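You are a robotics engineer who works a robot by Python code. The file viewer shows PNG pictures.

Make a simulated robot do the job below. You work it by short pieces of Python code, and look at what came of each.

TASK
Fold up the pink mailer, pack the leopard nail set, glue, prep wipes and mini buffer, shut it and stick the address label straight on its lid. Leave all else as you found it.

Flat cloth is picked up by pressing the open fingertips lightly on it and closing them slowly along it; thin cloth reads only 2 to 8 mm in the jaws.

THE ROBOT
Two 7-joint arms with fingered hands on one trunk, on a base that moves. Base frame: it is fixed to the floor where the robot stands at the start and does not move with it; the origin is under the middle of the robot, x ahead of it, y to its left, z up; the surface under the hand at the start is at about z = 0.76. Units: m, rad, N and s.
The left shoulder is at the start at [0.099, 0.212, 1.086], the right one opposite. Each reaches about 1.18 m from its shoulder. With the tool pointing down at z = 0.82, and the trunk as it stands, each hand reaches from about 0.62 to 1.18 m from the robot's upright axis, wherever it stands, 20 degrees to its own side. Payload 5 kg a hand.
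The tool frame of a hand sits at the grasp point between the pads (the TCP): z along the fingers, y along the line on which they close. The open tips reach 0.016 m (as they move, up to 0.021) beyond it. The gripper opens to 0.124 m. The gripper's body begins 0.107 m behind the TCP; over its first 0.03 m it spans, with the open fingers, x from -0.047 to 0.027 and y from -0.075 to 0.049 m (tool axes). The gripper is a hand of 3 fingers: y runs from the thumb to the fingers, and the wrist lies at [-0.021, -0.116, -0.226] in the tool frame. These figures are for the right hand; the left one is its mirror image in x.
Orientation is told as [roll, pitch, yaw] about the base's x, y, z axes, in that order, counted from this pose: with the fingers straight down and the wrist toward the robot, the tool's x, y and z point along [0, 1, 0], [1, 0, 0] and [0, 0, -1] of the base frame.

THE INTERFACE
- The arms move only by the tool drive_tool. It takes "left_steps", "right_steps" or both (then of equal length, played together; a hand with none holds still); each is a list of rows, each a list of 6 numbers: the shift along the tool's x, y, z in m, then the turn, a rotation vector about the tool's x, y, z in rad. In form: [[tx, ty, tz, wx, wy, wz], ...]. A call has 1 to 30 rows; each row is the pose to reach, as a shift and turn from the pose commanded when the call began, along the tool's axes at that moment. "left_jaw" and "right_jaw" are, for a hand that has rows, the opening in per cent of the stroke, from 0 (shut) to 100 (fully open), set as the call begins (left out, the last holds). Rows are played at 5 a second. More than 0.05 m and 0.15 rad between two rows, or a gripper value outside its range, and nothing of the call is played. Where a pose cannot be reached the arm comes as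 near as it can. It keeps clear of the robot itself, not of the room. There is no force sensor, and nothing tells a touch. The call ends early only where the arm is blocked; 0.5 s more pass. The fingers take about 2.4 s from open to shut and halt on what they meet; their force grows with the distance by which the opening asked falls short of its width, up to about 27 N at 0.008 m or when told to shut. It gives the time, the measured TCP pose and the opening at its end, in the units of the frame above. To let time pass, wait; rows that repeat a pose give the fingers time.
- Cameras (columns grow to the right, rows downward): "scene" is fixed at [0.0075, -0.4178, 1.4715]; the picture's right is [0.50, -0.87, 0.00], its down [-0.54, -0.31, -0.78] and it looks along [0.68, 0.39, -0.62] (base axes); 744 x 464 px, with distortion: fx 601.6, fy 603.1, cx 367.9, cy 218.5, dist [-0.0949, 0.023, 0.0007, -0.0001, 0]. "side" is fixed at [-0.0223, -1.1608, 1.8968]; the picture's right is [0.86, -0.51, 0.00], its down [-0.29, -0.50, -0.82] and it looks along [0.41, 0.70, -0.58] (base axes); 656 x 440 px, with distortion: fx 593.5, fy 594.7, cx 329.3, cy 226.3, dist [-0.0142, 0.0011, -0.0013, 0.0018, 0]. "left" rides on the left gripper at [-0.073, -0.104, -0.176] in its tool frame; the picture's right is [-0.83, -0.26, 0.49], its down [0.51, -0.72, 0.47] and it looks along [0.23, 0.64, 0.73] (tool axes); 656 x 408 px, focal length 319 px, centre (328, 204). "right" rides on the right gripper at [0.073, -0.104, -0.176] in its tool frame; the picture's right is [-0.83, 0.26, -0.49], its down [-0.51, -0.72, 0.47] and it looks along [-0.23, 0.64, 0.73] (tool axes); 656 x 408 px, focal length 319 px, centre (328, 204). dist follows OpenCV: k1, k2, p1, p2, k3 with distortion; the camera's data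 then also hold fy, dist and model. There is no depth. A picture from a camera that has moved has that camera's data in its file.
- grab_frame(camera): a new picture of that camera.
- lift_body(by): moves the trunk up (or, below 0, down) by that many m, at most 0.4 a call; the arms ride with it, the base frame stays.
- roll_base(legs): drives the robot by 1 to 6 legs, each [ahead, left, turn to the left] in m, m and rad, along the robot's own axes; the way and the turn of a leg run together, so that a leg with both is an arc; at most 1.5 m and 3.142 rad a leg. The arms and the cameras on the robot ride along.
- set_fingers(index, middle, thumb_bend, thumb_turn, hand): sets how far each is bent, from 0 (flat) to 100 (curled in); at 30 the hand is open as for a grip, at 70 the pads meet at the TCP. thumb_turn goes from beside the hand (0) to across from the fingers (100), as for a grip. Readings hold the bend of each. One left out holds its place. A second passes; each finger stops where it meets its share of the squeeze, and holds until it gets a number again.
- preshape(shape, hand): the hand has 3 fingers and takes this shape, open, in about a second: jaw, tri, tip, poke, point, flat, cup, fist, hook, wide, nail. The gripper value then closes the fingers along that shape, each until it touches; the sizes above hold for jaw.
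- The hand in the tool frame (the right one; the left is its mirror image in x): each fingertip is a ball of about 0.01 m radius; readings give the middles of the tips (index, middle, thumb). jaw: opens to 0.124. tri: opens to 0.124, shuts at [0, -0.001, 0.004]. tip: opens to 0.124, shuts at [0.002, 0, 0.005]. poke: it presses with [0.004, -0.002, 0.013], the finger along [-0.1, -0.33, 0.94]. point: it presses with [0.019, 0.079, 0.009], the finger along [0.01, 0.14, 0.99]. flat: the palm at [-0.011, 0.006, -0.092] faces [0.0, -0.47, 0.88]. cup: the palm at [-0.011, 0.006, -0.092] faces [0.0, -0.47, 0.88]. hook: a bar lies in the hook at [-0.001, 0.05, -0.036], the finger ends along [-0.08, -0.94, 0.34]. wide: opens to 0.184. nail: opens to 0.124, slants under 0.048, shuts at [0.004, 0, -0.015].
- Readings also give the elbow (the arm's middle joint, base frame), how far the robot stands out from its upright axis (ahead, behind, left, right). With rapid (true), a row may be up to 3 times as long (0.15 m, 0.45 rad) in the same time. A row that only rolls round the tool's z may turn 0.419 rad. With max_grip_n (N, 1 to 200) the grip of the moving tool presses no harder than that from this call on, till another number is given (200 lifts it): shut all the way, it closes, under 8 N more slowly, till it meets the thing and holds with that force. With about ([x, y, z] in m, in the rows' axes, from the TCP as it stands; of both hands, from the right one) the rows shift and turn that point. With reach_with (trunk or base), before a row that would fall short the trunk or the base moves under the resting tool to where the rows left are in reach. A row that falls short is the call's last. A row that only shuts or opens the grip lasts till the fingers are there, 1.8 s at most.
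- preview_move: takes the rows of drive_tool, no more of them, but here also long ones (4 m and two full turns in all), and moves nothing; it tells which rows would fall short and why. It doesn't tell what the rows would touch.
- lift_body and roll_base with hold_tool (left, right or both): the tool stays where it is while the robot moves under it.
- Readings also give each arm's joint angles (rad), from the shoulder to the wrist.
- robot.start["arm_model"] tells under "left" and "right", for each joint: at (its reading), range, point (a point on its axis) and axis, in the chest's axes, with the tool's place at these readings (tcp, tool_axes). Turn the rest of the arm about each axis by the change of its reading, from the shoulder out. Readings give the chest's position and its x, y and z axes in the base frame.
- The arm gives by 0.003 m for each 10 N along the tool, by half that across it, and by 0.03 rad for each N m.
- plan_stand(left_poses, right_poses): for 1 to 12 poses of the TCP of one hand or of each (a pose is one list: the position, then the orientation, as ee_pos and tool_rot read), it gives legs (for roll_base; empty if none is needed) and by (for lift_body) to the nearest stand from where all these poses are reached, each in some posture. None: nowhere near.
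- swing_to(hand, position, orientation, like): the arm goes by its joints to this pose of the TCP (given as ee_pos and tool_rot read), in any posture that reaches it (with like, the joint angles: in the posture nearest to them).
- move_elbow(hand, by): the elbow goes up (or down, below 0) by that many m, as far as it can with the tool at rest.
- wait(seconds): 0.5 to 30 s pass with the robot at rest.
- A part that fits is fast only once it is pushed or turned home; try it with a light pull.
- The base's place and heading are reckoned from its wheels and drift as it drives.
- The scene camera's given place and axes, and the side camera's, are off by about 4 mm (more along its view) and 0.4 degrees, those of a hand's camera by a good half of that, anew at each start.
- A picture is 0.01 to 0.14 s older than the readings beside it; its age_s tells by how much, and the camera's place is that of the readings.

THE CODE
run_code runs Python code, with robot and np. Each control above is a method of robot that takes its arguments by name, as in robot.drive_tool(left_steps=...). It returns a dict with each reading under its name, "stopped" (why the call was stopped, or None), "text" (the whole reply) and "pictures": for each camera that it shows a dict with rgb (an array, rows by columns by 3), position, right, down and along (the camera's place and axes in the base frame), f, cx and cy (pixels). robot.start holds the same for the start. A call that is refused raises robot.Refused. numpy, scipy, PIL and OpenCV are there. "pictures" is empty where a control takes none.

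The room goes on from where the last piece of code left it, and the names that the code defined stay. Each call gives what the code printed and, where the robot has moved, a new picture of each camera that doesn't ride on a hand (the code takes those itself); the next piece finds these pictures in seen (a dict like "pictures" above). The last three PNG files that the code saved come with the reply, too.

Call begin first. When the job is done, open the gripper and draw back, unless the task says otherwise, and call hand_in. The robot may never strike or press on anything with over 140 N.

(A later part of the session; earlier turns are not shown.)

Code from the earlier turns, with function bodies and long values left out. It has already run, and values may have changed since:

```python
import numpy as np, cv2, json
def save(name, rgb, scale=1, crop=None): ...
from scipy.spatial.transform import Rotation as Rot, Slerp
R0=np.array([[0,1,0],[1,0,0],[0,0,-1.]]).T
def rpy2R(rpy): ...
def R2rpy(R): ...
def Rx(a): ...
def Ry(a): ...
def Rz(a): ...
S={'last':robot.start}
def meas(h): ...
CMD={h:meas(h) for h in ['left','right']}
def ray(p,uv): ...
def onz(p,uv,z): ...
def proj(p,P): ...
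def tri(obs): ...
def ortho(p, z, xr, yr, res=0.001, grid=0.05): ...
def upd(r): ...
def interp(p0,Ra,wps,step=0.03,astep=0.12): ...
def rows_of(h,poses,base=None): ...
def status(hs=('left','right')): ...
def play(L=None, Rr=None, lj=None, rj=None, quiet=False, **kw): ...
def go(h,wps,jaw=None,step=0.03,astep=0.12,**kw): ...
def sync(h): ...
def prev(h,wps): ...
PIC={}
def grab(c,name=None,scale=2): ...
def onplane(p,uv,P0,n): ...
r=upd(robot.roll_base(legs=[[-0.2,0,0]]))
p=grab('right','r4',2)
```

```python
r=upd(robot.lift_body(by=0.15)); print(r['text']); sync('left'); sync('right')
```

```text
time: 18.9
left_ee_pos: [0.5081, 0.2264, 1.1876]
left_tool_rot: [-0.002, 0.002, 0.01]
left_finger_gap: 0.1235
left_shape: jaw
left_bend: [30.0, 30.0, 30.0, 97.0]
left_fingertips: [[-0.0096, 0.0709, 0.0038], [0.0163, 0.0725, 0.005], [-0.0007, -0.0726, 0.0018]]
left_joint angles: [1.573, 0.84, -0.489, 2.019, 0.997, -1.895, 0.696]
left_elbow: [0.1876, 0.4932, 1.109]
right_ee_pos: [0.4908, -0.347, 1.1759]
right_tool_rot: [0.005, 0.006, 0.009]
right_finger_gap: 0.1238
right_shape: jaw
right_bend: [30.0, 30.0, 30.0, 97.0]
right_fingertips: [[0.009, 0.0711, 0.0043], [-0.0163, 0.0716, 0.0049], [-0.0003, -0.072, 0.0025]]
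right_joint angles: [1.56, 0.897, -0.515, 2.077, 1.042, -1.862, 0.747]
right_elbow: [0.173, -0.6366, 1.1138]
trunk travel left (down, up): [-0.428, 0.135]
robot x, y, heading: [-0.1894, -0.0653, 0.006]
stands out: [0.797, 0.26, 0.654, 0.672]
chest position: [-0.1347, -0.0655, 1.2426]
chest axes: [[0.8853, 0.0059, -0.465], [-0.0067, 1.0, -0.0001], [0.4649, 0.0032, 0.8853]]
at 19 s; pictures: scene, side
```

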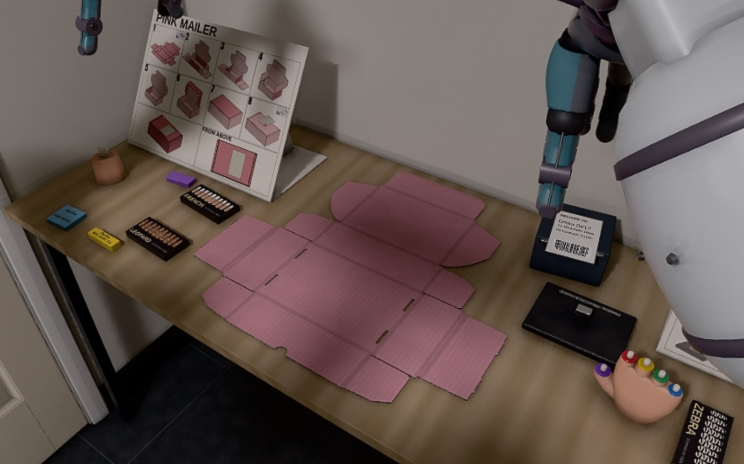

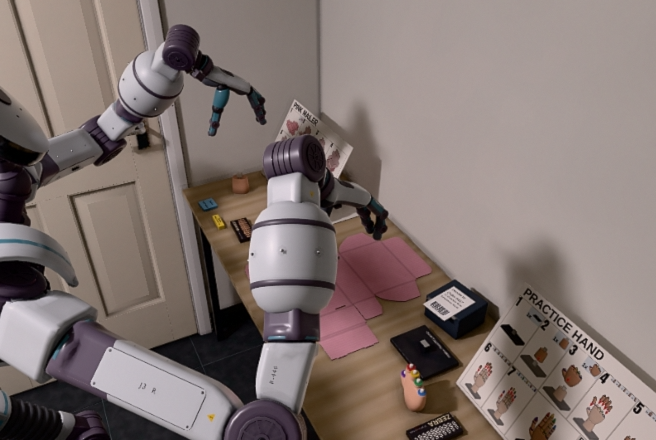

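```python
PIC['scene_flat']=seen['scene']
def D(r,p,y): return rpy2R(np.radians([r,p,y]))
CAL={'left':[],'right':[]}
Lp=[((0.50,0.16,1.02),(0,0,0)),((0.56,0.14,0.92),(0,0,-35)),((0.44,0.08,0.90),(0,0,15)),((0.66,0.16,0.95),(0,5,-65)),((0.55,0.10,1.0),(10,15,-10))]
for p,e in Lp: print(prev('left',(np.array(p),D(*e))).split('\n')[0])
for p,e in Lp:
    ok=go('left',(np.array(p),D(*e)),step=0.035)
    if not ok: break
    upd(robot.wait(seconds=0.5))
    pic=grab('left','cal',0); pic['tcp']=meas('left'); CAL['left'].append(pic); print('elbow',S['last']['left_elbow'])
go('left',(np.array([0.50,0.25,1.08]),D(0,0,0)))
save('calL.png',np.vstack([np.hstack([CAL['left'][i]['rgb'] for i in (0,1)]),np.hstack([CAL['left'][i]['rgb'] for i in (2,3)])]))
```

```text
every row is in reach
every row is in reach
every row is in reach
every row is in reach
every row is in reach
left pos [0.4997 0.1571 1.0234] rpy [0.2 0.1 0.2] err mm [-0.3 -2.9  3.4] ang [0.2 0.1 0.2] gap 0.1235 q [1.389, 0.878, -0.719, 2.145, 0.822, -1.66, 0.88]
elbow [0.1473, 0.5039, 1.0562]
left pos [0.5612 0.1379 0.921 ] rpy [  0.2   0.3 -35. ] err mm [ 1.2 -2.1  1. ] ang [ 0.3  0.1 -0. ] gap 0.1235 q [1.332, 0.846, -0.787, 1.857, 1.077, -1.236, 0.15]
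elbow [0.1422, 0.4913, 1.0311]
left pos [0.4391 0.0821 0.9006] rpy [ 0.  -0.3 15.2] err mm [-0.9  2.1  0.6] ang [ 0.1 -0.3  0.2] gap 0.1235 q [1.19, 0.719, -0.85, 2.257, 0.433, -1.834, 1.23]
elbow [0.1432, 0.4406, 0.9616]
left pos [0.6571 0.1597 0.9533] rpy [  0.4   5.2 -65.1] err mm [-2.9 -0.3  3.3] ang [ 0.4 -0.3 -0.1] gap 0.1235 q [1.569, 0.651, -0.824, 1.344, 1.414, -1.431, -0.646]
elbow [0.2405, 0.4137, 1.0682]
left pos [0.5491 0.0993 1.0031] rpy [10.1 14.5 -9.7] err mm [-0.9 -0.7  3.1] ang [-0.  -0.5  0.3] gap 0.1235 q [1.611, 0.661, -0.946, 1.845, 0.906, -1.792, 0.637]
elbow [0.2436, 0.4204, 1.0818]
left pos [0.4998 0.251  1.0822] rpy [ 0.3 -0.1  0.1] err mm [-0.2  1.   2.2] ang [ 0.3 -0.1  0.1] gap 0.1235 q [1.47, 1.068, -0.675, 2.094, 1.021, -1.574, 0.766]
at 33 s; pictures: scene, side, calL.png
```

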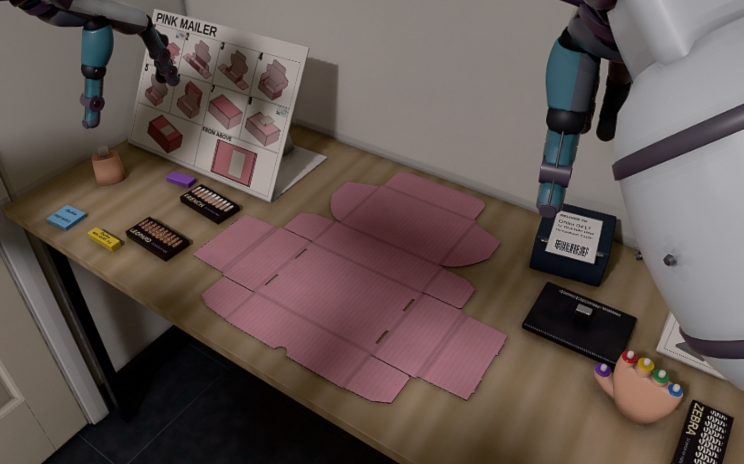

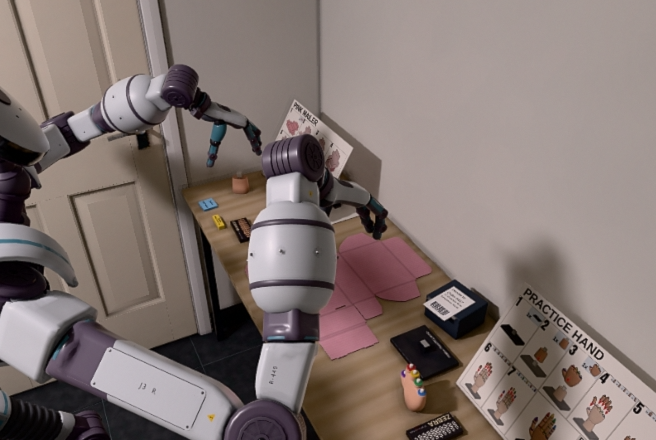

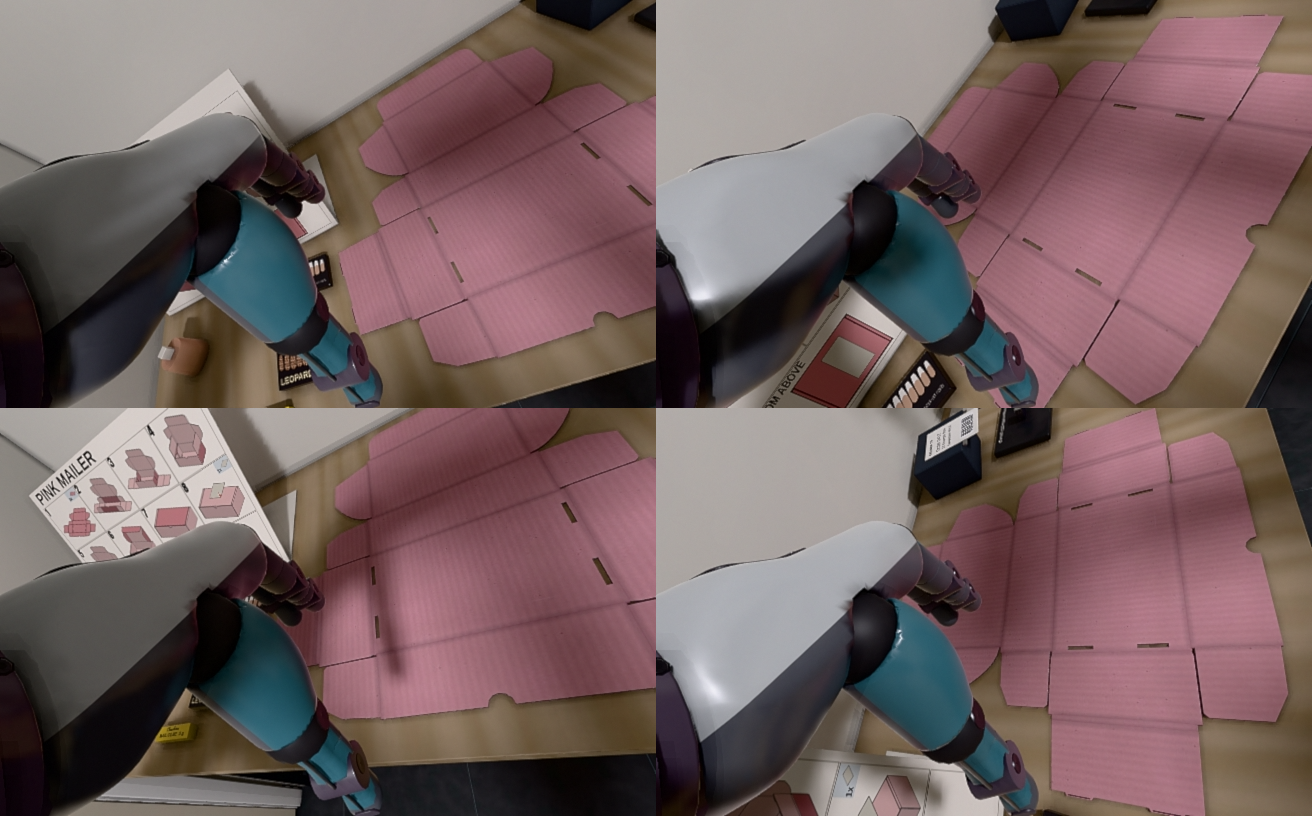

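```python
Rp=[((0.50,-0.24,1.02),(0,0,0)),((0.54,-0.20,0.92),(0,0,35)),((0.44,-0.13,0.90),(0,0,-15)),((0.64,-0.21,0.95),(0,5,60)),((0.55,-0.17,1.0),(-10,15,10))]
for p,e in Rp:
    ok=go('right',(np.array(p),D(*e)),step=0.035)
    if not ok: break
    upd(robot.wait(seconds=0.5))
    pic=grab('right','cal',0); pic['tcp']=meas('right'); CAL['right'].append(pic); print('elbow',S['last']['right_elbow'])
go('right',(np.array([0.52,-0.30,1.05]),D(0,0,0)))
save('calR.png',np.vstack([np.hstack([CAL['right'][i]['rgb'] for i in (0,1)]),np.hstack([CAL['right'][i]['rgb'] for i in (2,3)])]))
```

```text
right pos [ 0.5019 -0.2401  1.0235] rpy [-0.1 -0.5 -0.1] err mm [ 1.9 -0.1  3.5] ang [-0.1 -0.5 -0.1] gap 0.1239 q [1.414, 0.792, -0.754, 2.145, 0.764, -1.719, 0.929]
elbow [0.1852, -0.5979, 1.0434]
right pos [ 0.5437 -0.201   0.9202] rpy [-0.3 -0.4 35.1] err mm [ 3.7 -1.   0.2] ang [-0.1 -0.5  0.1] gap 0.1239 q [1.332, 0.785, -0.824, 1.934, 0.977, -1.272, 0.279]
elbow [0.1685, -0.5958, 1.0153]
right pos [ 0.4432 -0.1295  0.9016] rpy [  0.4  -0.6 -15.1] err mm [3.2 0.5 1.6] ang [ 0.2 -0.7 -0.1] gap 0.1239 q [1.234, 0.548, -0.927, 2.206, 0.347, -1.937, 1.274]
elbow [0.1887, -0.4997, 0.942]
right pos [ 0.6408 -0.2102  0.9542] rpy [-0.4  4.9 60.1] err mm [ 0.8 -0.2  4.2] ang [-0.1 -0.4  0.1] gap 0.1239 q [1.545, 0.609, -0.841, 1.471, 1.311, -1.393, -0.401]
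elbow [0.2507, -0.5237, 1.0578]
right pos [ 0.5511 -0.1689  1.0007] rpy [-9.9 14.4  9.6] err mm [1.1 1.1 0.7] ang [ 0.2 -0.6 -0.5] gap 0.1239 q [1.623, 0.565, -0.965, 1.822, 0.866, -1.834, 0.702]
elbow [0.2737, -0.5061, 1.0766]
right pos [ 0.5183 -0.3012  1.049 ] rpy [-0.3 -0.3  0.1] err mm [-1.7 -1.2 -1. ] ang [-0.3 -0.3  0.1] gap 0.1239 q [1.466, 0.916, -0.745, 2.1, 0.88, -1.634, 0.859]
at 48 s; pictures: scene, side, calR.png
```

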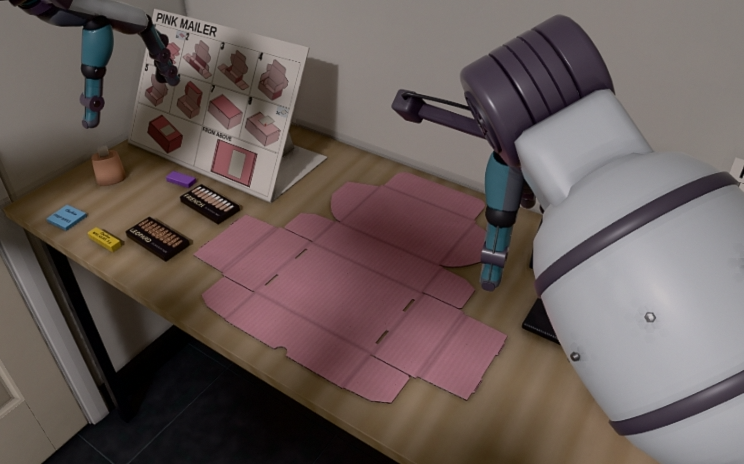

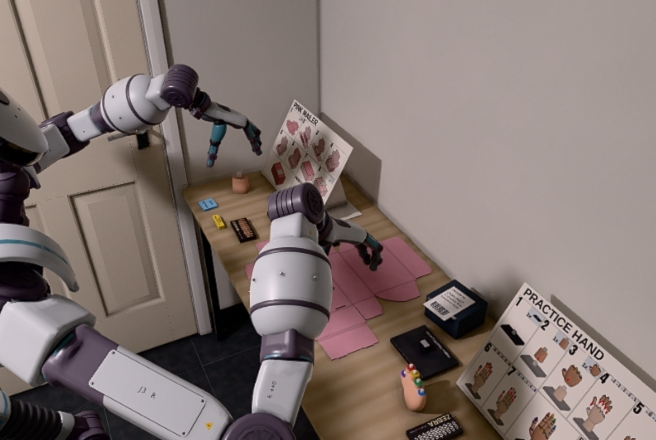

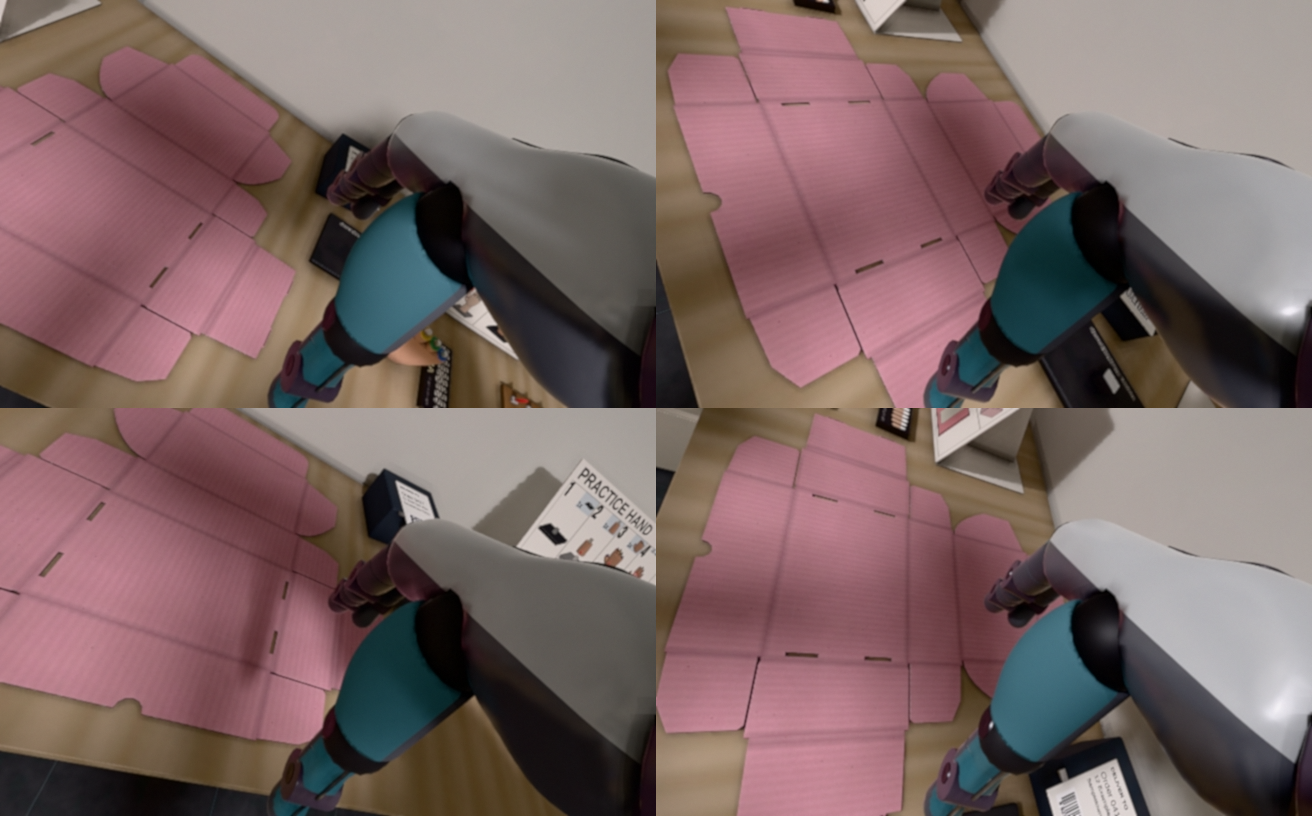

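```python
from scipy.optimize import least_squares
XR=(0.38,1.0);YR=(-0.36,0.30);RES=0.0005
def pinkch(im):
    f=im.astype(np.float32)+1; s=f.sum(2)
    c=(f[...,2]-f[...,1])/s
    return np.clip((c+0.07)/0.09,0,1).astype(np.float32)
feat=[(115,928),(131,653),(310,540),(358,273),(352,380),(520,97),(895,122),(1037,322),(1031,428),(1046,592),(1207,728),(1190,1003),(1011,1114),(273,1060),(640,1104),(443,731),(433,889),(887,762),(875,920),(490,235),(910,260),(455,514),(905,545),(1040,700),(1020,1006),(277,953),(297,648)]
ref=pinkch(ortho(PIC['scene_flat'],0.76,XR,YR,RES,0))
views=[('left',p) for p in CAL['left']]+[('right',p) for p in CAL['right']]+[('scene',PIC['scene_flat']),('side',robot.start['pictures']['side']),('side',PIC['side_flat'])]
def handmask(c):
    m=np.ones((408,656),np.uint8)*255
    if c in('left','right'):
        poly=np.array([(0,175),(140,135),(225,105),(270,125),(335,190),(320,230),(325,290),(395,380),(390,408),(0,408)])
        if c=='right': poly[:,0]=656-poly[:,0]
        cv2.fillPoly(m,[poly.astype(np.int32)],0)
    return m
obs=[]
for vi,(c,p) in enumerate(views):
    o=pinkch(ortho(p,0.76,XR,YR,RES,0))
    q=dict(p); H,W=p['rgb'].shape[:2]
    q['rgb']=np.repeat((handmask(c) if c in('left','right') else np.full((H,W),255,np.uint8))[...,None],3,2)
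    m=ortho(q,0.76,XR,YR,RES,0)[...,0]>250
    n=0
    for fi,(cx,cy) in enumerate(feat):
        w=36;s=44
        if cy-w-s<0 or cx-w-s<0: continue
        T=ref[cy-w:cy+w+1,cx-w:cx+w+1]; I=o[cy-w-s:cy+w+s+1,cx-w-s:cx+w+s+1]
        res=cv2.matchTemplate(I,T,cv2.TM_CCOEFF_NORMED); _,mx,_,(a,b)=cv2.minMaxLoc(res)
        if mx<0.7 or a in(0,2*s) or b in(0,2*s): continue
        da=0.5*(res[b,a-1]-res[b,a+1])/(res[b,a-1]-2*res[b,a]+res[b,a+1]); db=0.5*(res[b-1,a]-res[b+1,a])/(res[b-1,a]-2*res[b,a]+res[b+1,a])
        X=cx+a-s+da;Y=cy+b-s+db
        if not m[int(Y)-w:int(Y)+w,int(X)-w:int(X)+w].all(): continue
        P=[XR[1]-Y*RES,YR[1]-X*RES,0.76]
        obs.append((vi,fi,proj(p,P)[0])); n+=1
    print(c,n,end='; ')
cams=['left','right','scene','side']
def corr(p,d):
    M=np.array([p['right'],p['down'],p['along']]).T
    q=dict(p); q['position']=np.array(p['position'])+M@d[:3]; M2=M@Rot.from_rotvec(d[3:]).as_matrix()
    q['right'],q['down'],q['along']=M2.T
    return q
P0=np.array([[XR[1]-cy*RES,YR[1]-cx*RES] for cx,cy in feat])
def resid(x):
    z=x[0]; d=x[1:25].reshape(4,6); P=np.c_[x[25:].reshape(-1,2),np.full(len(feat),z)]
    out=[]
    pr=[proj(corr(p,d[cams.index(c)]),P) for c,p in views]
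    for vi,fi,uv in obs: out+=list((pr[vi][fi]-uv)/0.5)
    for k in range(4):
        s=0.6 if k<2 else 1.2
        out+=list(d[k,:3]/(0.004*s))+list(d[k,3:]/(0.007*s))
    out+=list(((x[25:]-P0.ravel())/0.05))
    return np.array(out)
sol=least_squares(resid,np.r_[0.76,np.zeros(24),P0.ravel()],loss='soft_l1',x_scale=0.001)
x=sol.x; print('\nz',x[0]); DC=dict(zip(cams,x[1:25].reshape(4,6))); print(DC)
rr=resid(x)[:2*len(obs)].reshape(-1,2)*0.5
for vi in range(len(views)):
    e=np.array([rr[i] for i,o in enumerate(obs) if o[0]==vi]); 
    if len(e): print(views[vi][0],len(e),np.median(np.linalg.norm(e,axis=1)).round(2),e.mean(0).round(2))
```

```text
left 20; left 16; left 13; left 17; left 13; right 19; right 15; right 12; right 16; right 14; scene 27; side 15; side 18; 
z 0.7616398014747441
{'left': array([ 0.0025, -0.0007, -0.0065, -0.003 , -0.0005,  0.0042]), 'right': array([ 0.0006, -0.0005,  0.0005,  0.0006,  0.004 , -0.0019]), 'scene': array([-0.0016, -0.0002,  0.0089, -0.0006, -0.0045, -0.0021]), 'side': array([-0.007 , -0.0109,  0.0025, -0.0101,  0.0029,  0.0018])}
left 20 0.52 [-0.29  0.33]
left 16 0.31 [-0.1   0.17]
left 13 0.36 [ 0.18 -0.21]
left 17 0.32 [ 0.25 -0.04]
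left 13 0.41 [ 0.08 -0.46]
right 19 0.44 [-0.08 -0.55]
right 15 0.72 [ 0.82 -0.41]
right 12 0.23 [-0.04  0.04]
right 16 0.45 [-0.33  0.25]
right 14 0.78 [-0.83  0.15]
scene 27 0.2 [-0.  0.]
side 15 0.48 [ 0.4  -0.08]
side 18 0.38 [-0.95 -0.34]
at 48 s; pictures: none, as the robot has not moved
```

```python
def cal(c,p): 
    q=corr(p,DC[c]); q['cam']=c; return q
FP=x[25:].reshape(-1,2)
sl=FP[15:19]; ctr=sl.mean(0); vy=((sl[0]+sl[1])-(sl[2]+sl[3]))/2; th=np.arctan2(vy[1],vy[0])-np.pi/2
pairs=[(0,11),(1,10),(2,9),(3,7),(4,8),(13,12)]
print(ctr,np.degrees(th),[np.degrees(np.arctan2(*(FP[a]-FP[b])[::-1]))-90 for a,b in pairs])
def planeview(p,O,U,V,ur,vr,res=0.0005,grid=0.02,lab=True):
    # image up = +U, image left = +V
    us=np.arange(ur[1],ur[0],-res); vs=np.arange(vr[1],vr[0],-res)
    A,B=np.meshgrid(us,vs,indexing='ij')
    P=(np.array(O)+A[...,None]*np.array(U)+B[...,None]*np.array(V)).reshape(-1,3)-np.array(p['position'])
    c=P@np.array([p['right'],p['down'],p['along']]).T
    xx=c[:,0]/c[:,2];yy=c[:,1]/c[:,2]
    d=np.array(p.get('dist',[0,0,0,0,0]),float); r2=xx*xx+yy*yy
    k=1+d[0]*r2+d[1]*r2**2
    xd=xx*k+2*d[2]*xx*yy+d[3]*(r2+2*xx*xx); yd=yy*k+d[2]*(r2+2*yy*yy)+2*d[3]*xx*yy
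    u=(xd*p['f']+p['cx']); v=(yd*p.get('fy',p['f'])+p['cy']); u[c[:,2]<=0]=-1
    im=cv2.remap(np.ascontiguousarray(p['rgb']).astype(np.uint8),u.reshape(A.shape).astype(np.float32),v.reshape(A.shape).astype(np.float32),cv2.INTER_CUBIC)
    if grid: im=drawgrid(im,ur,vr,res,grid)
    return im
def drawgrid(im,ur,vr,res,grid):
    im=np.ascontiguousarray(im)
    for gx in np.arange(np.ceil(ur[0]/grid)*grid,ur[1],grid):
        r=int(round((ur[1]-gx)/res)); cv2.putText(im,'%d'%round(gx*1000),(2,r+4),0,0.38,(255,255,0),1)
        for gy in np.arange(np.ceil(vr[0]/grid)*grid,vr[1],grid):
            cc=int(round((vr[1]-gy)/res)); cv2.drawMarker(im,(cc,r),(0,255,255),cv2.MARKER_CROSS,3,1)
    for gy in np.arange(np.ceil(vr[0]/grid)*grid,vr[1],grid):
        cc=int(round((vr[1]-gy)/res)); cv2.putText(im,'%d'%round(gy*1000),(cc-12,12),0,0.38,(255,255,0),1)
    return im
U=np.array([np.cos(th),np.sin(th),0]);V=np.array([-np.sin(th),np.cos(th),0]);O=np.r_[ctr,0.7616]
ur=(-0.19,0.39);vr=(-0.3,0.3)
acc=0;ws=0
for c,p in views[:10]:
    q=cal(c,p); im=planeview(q,O,U,V,ur,vr,0.0004,0).astype(float)
    q2=dict(q); q2['rgb']=np.repeat(cv2.blur(cv2.erode(handmask(c),np.ones((15,15)),borderValue=0),(15,15))[...,None],3,2)
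    w=planeview(q2,O,U,V,ur,vr,0.0004,0).astype(float)*(1 if c=='left' else 0.3)
    acc=acc+im*w; ws=ws+w
im=(acc/(ws+1e-3)); im=np.clip((im-60)*1.7,0,255).astype(np.uint8)
save('blank.png',drawgrid(im,ur,vr,0.0004,0.02))
```

```text
[ 0.5841 -0.0256] -3.983340906220161 [np.float64(-3.7347680862633723), np.float64(-3.773332813044888), np.float64(-3.740064859055849), np.float64(-3.950676077487884), np.float64(-3.6013250210326078), np.float64(-3.8756796900066064)]
at 48 s; pictures: blank.png
```

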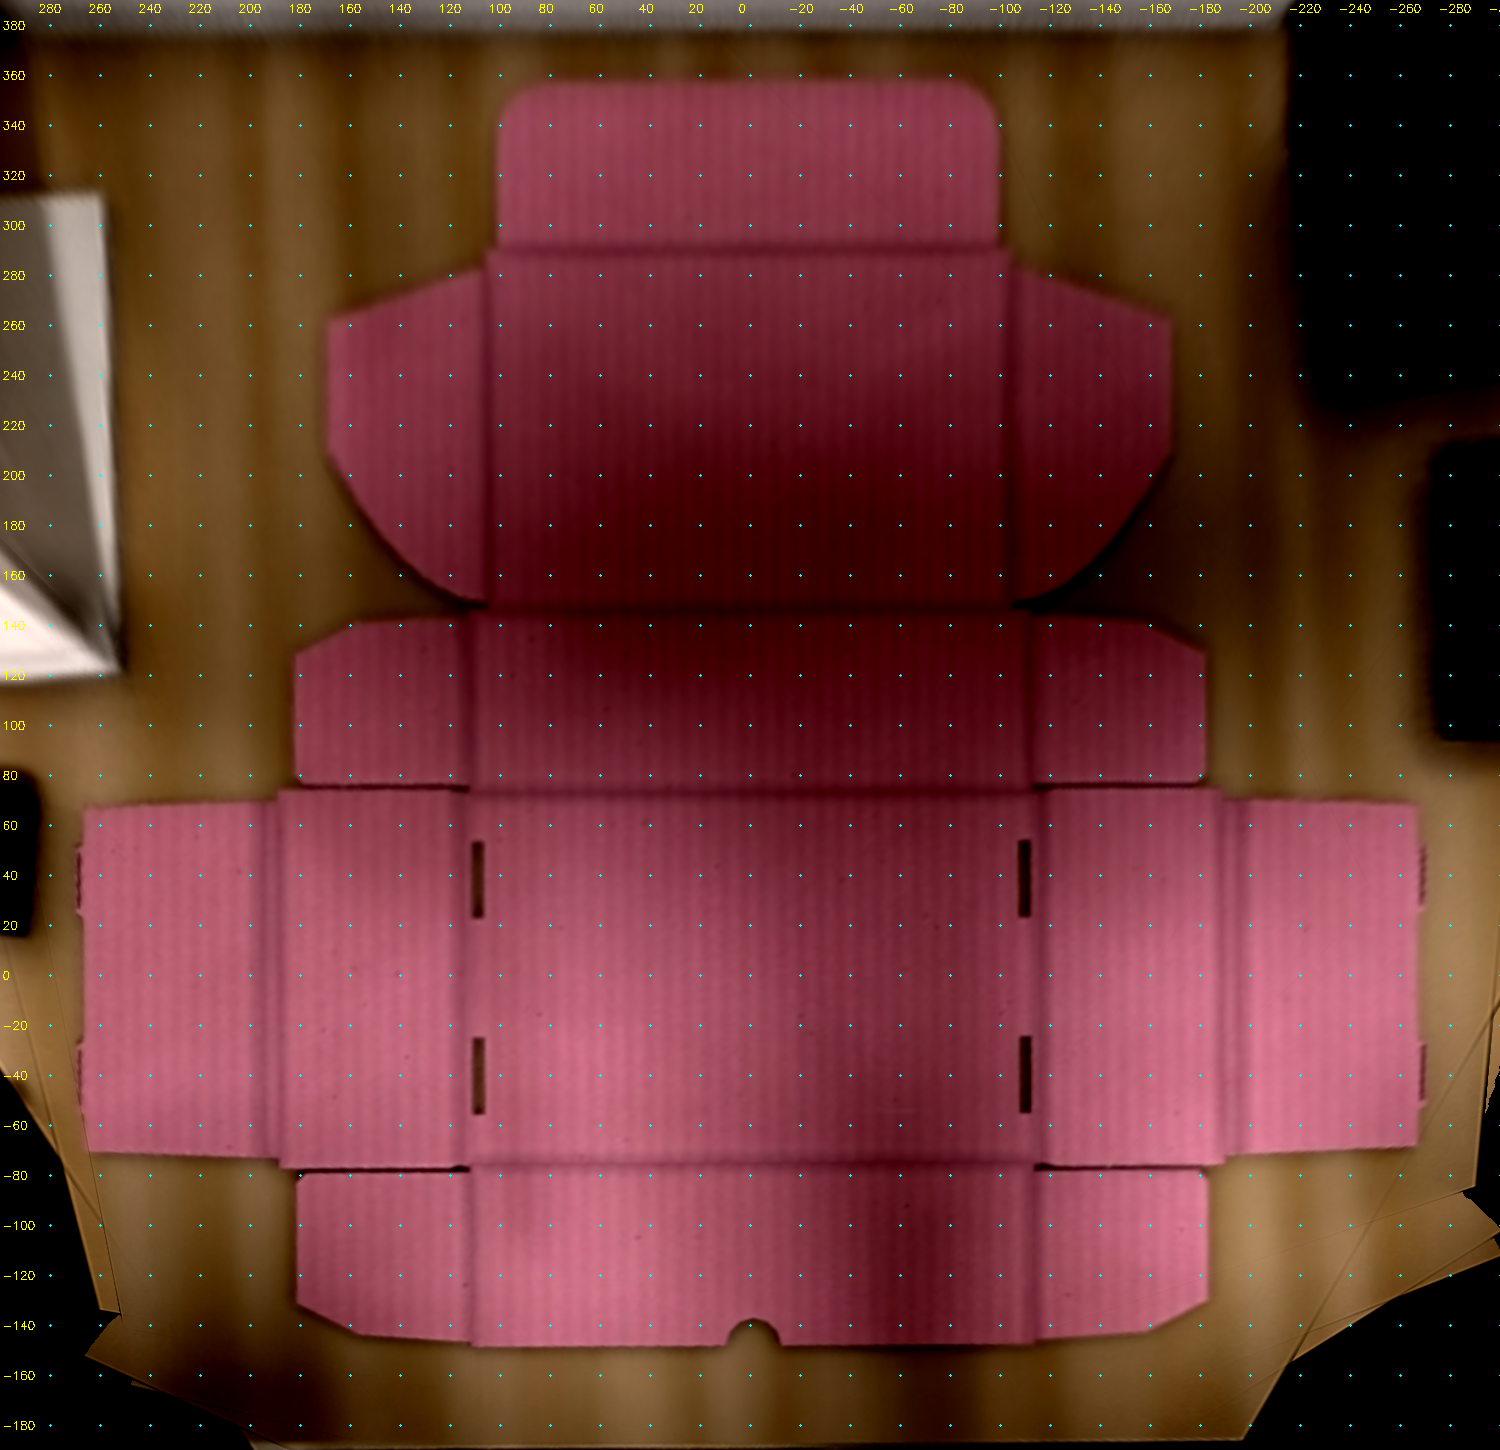

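```python
BX={'O':O+U*(-0.001)+V*(-0.0005),'th':np.radians(-3.78)}
_grab=grab
def grab(c,name=None,scale=2):
    p=cal(c,robot.grab_frame(camera=c)['pictures'][c]); PIC[name or c]=p
    if scale: save((name or c)+'.png',p['rgb'],scale)
    return p
def tips(h):
    p,R=meas(h); return np.array(S['last'][h+'_fingertips'])@R.T+p
r=upd(robot.preshape(shape='nail',hand='right')); print(r['right_fingertips'],r['right_bend'],r['right_finger_gap'])
go('right',(np.array([0.58,-0.12,0.90]),D(0,0,0)))
go('left',(np.array([0.60,0.12,0.86]),D(25,-5,-50)))
for j in (60,40,30,20,10,0,30):
    play(Rr=[CMD['right']]*3,rj=j,quiet=True); r=S['last']; print(j,r['right_fingertips'],r['right_bend'],r['right_finger_gap'])
p=grab('left','n1',2)
p=grab('right','n2',2)
```

```text
[[0.0005, 0.0708, 0.003], [-0.0132, -0.0036, -0.0513], [-0.0003, -0.072, 0.0025]] [31.0, 90.0, 30.0, 97.0] 0.1163
right pos [ 0.5822 -0.1209  0.9033] rpy [-0.5 -0.5  0.1] err mm [ 2.2 -0.9  3.3] ang [-0.5 -0.5  0.1] gap 0.1163 q [1.419, 0.55, -0.986, 1.866, 0.531, -1.562, 0.983]
left pos [0.604  0.1178 0.8613] rpy [ 25.2  -4.6 -49.8] err mm [ 4.  -2.2  1.3] ang [0.4 0.1 0.2] gap 0.1235 q [1.335, 0.843, -1.0, 1.876, 0.712, -0.963, -0.028]
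60 [[0.0006, 0.0473, 0.0055], [-0.0128, -0.0034, -0.0565], [0.0008, -0.0478, 0.0038]] [46.0, 93.0, 46.0, 100.0] 0.0719
40 [[0.0023, 0.0347, -0.0128], [-0.0128, -0.0034, -0.0565], [0.003, -0.036, -0.014]] [63.0, 93.0, 43.0, 100.0] 0.0497
30 [[0.0041, 0.0274, -0.0138], [-0.0124, -0.0033, -0.0567], [0.0014, -0.0289, -0.0168]] [70.0, 93.0, 50.0, 100.0] 0.0363
20 [[0.0047, 0.0215, -0.0153], [-0.0124, -0.0033, -0.0567], [0.0033, -0.0229, -0.0153]] [72.0, 93.0, 50.0, 100.0] 0.0249
10 [[0.0044, 0.0166, -0.0138], [-0.0122, -0.0038, -0.0569], [0.0035, -0.0169, -0.0171]] [73.0, 93.0, 50.0, 100.0] 0.0127
0 [[0.0072, 0.0047, -0.0153], [-0.0137, -0.0051, -0.0626], [0.0019, -0.0067, -0.018]] [76.0, 96.0, 55.0, 100.0] 0.0002
30 [[0.0039, 0.0293, -0.015], [-0.0131, -0.0033, -0.0569], [0.0029, -0.0293, -0.0171]] [69.0, 93.0, 50.0, 100.0] 0.0374
at 64 s; pictures: scene, side, n1.png, n2.png
```

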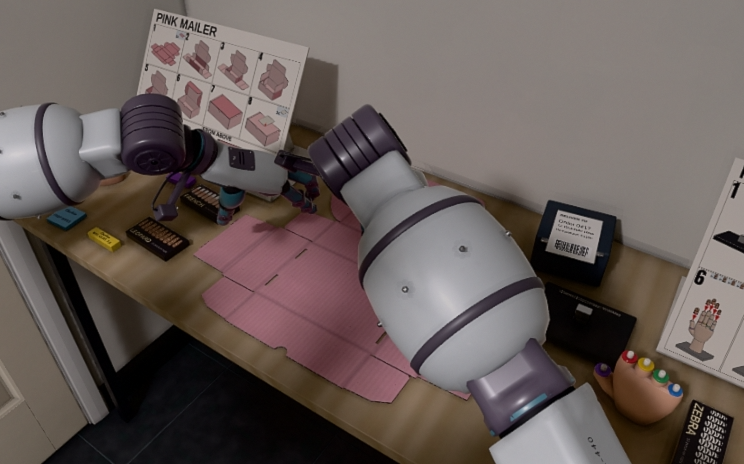

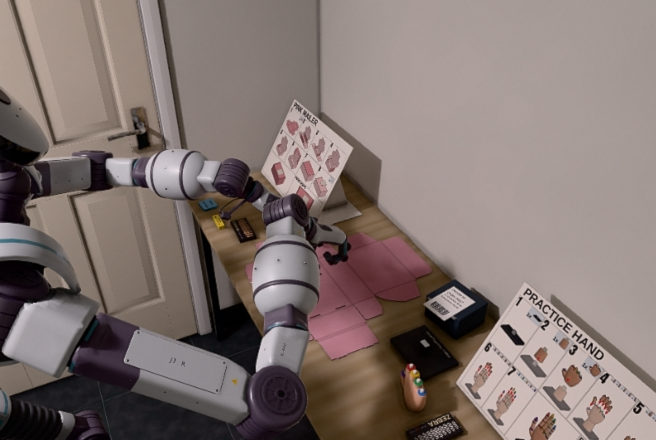

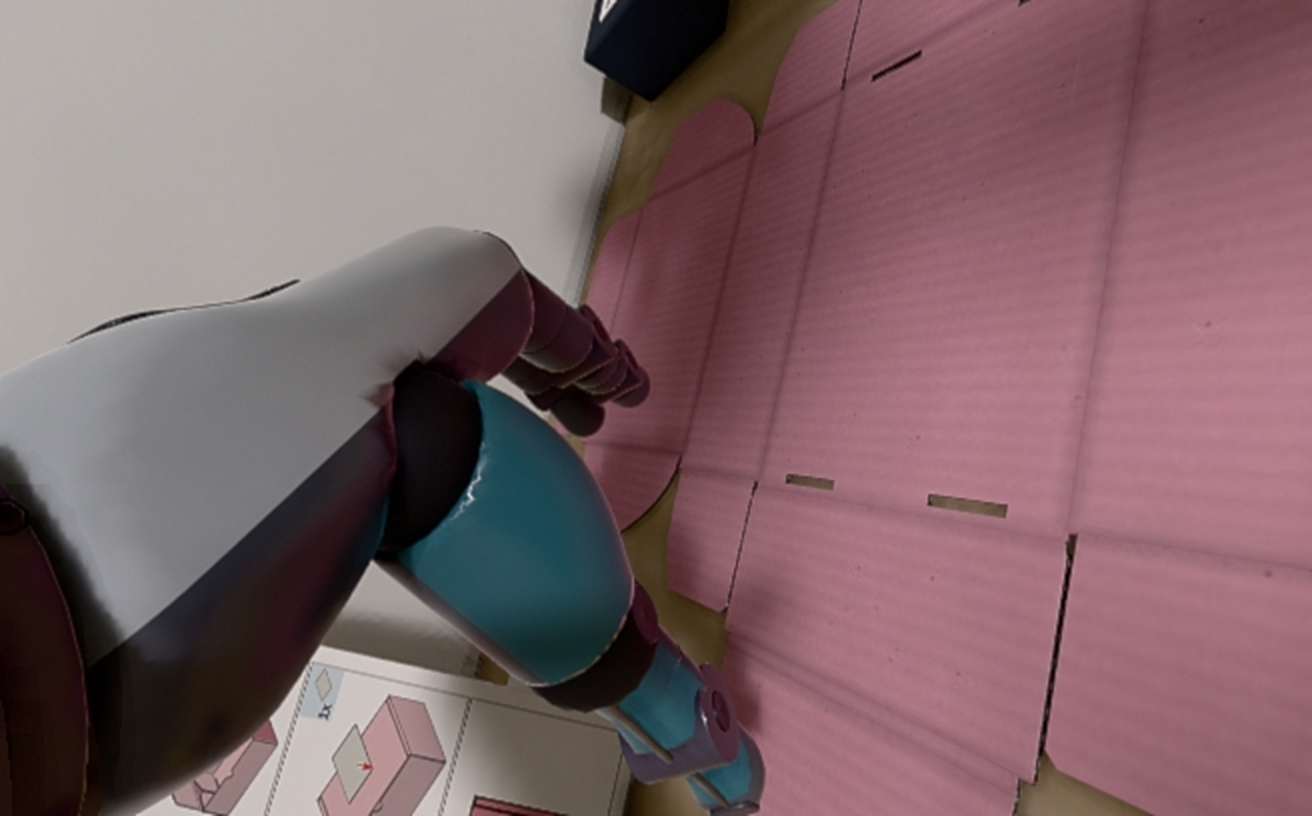

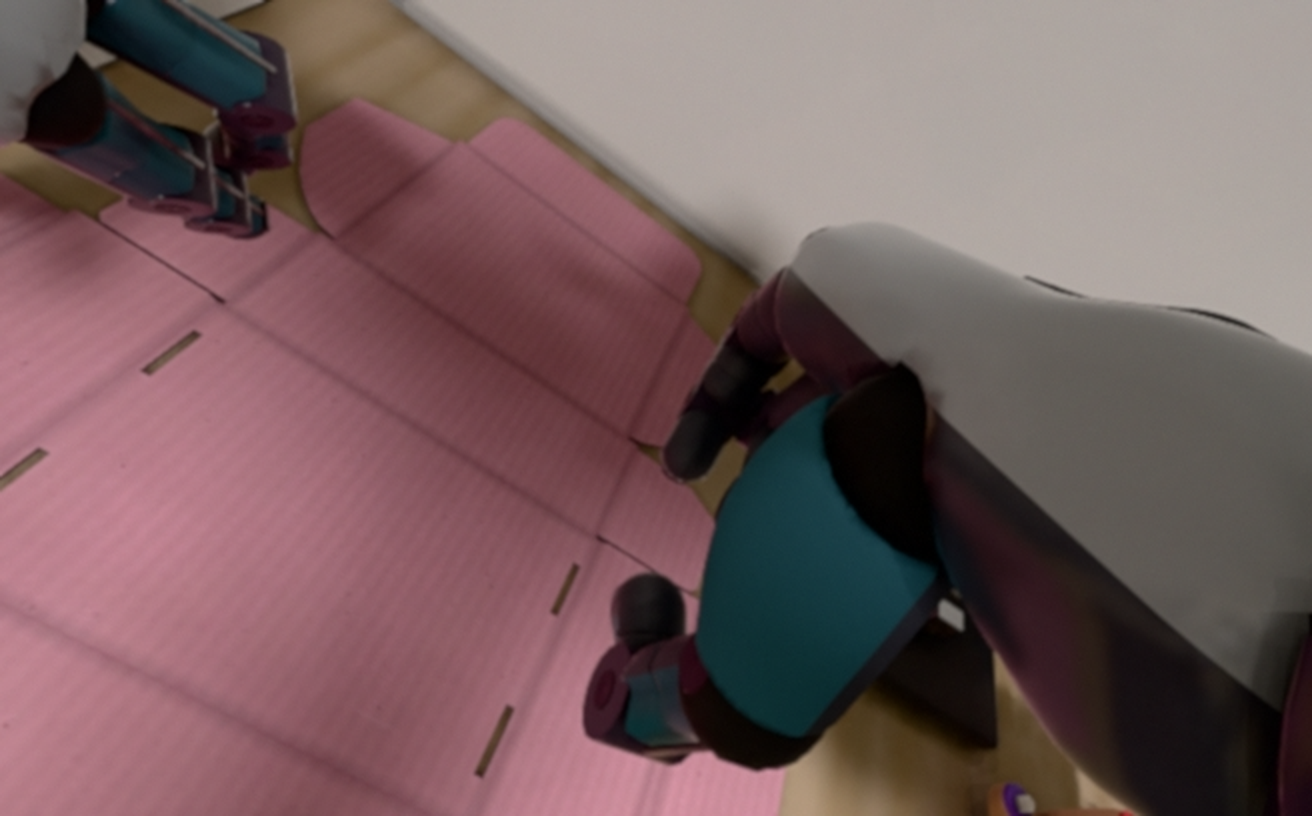

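```python
def T(yaw,fwd=0,side=0): return Rz(yaw)@Ry(-fwd)@Rx(side)@R0
CAMOFF={'left':np.array([-0.073,-0.104,-0.176]),'right':np.array([0.073,-0.104,-0.176])}
go('left',(np.array([0.58,0.20,0.95]),T(-50,10)))
go('right',(np.array([0.56,-0.08,0.97]),T(0,0)))
Rl=T(-60,40); dirv=Rl@np.array([-0.42,0.56,0.95]); dirv/=np.linalg.norm(dirv)
tgt=np.array([0.56,-0.08,1.0]); pl=tgt-dirv*0.30-Rl@CAMOFF['left']; print(pl,dirv,prev('left',(pl,Rl)))
```

```text
left pos [0.582  0.1994 0.9495] rpy [  0.4 -10.  -49.9] err mm [ 2.  -0.6 -0.5] ang [ 0.3 -0.3  0.2] gap 0.1235 q [1.389, 1.002, -0.845, 1.735, 1.515, -0.976, -0.361]
right pos [ 0.5607 -0.079   0.9716] rpy [-0.3 -0.6  0.1] err mm [0.7 1.  1.6] ang [-0.3 -0.6  0.1] gap 0.0374 q [1.501, 0.475, -0.97, 1.915, 0.565, -1.716, 1.023]
[0.6799 0.0718 1.0255] [ 0.1323 -0.9409 -0.3117] every row is in reach
left fingertips at the last pose, as now bent (base frame): [[0.699, 0.018, 1.07], [0.722, 0.029, 1.069], [0.652, 0.119, 0.979]]
at 67 s; pictures: scene, side
```

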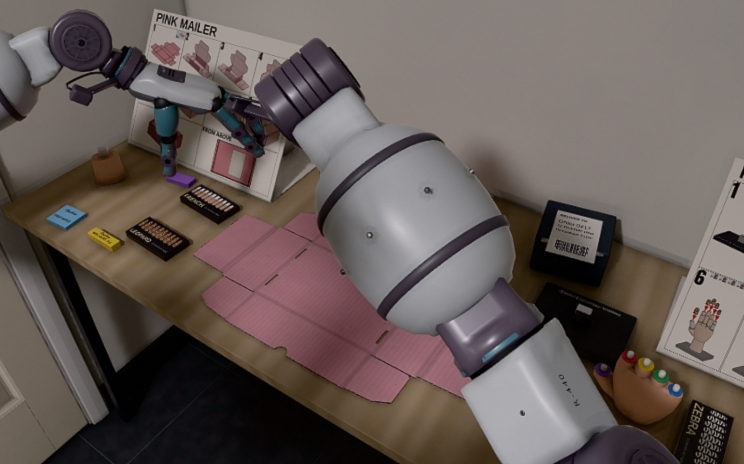

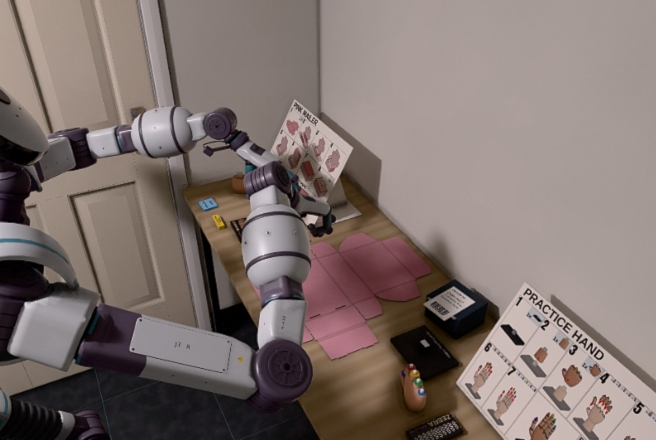

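```python
go('left',(pl,Rl))
upd(robot.wait(seconds=0.5))
p=grab('left','n1',0)
pr,Rr_=meas('right')
im=planeview(p,pr,-Rr_[:,2],-Rr_[:,1],(-0.03,0.2),(-0.12,0.14),0.00025,0.02)
for t in S['last']['right_fingertips']:
    cv2.circle(im,(int((0.14+t[1])/0.00025),int((0.2+t[2])/0.00025)),40,(255,0,0),1)
save('n1.png',im); save('n1f.png',p['rgb'],2); print(S['last']['right_fingertips'])
```

```text
left pos [0.6808 0.0733 1.0243] rpy [  0.2 -39.6 -60.3] err mm [ 0.9  1.5 -1.2] ang [ 0.4  0.1 -0.2] gap 0.1235 q [1.344, 0.705, -0.663, 1.491, 1.878, -0.805, -0.86]
[[0.0039, 0.0293, -0.015], [-0.0131, -0.0033, -0.0569], [0.0029, -0.0293, -0.0171]]
at 69 s; pictures: scene, side, n1.png, n1f.png
```

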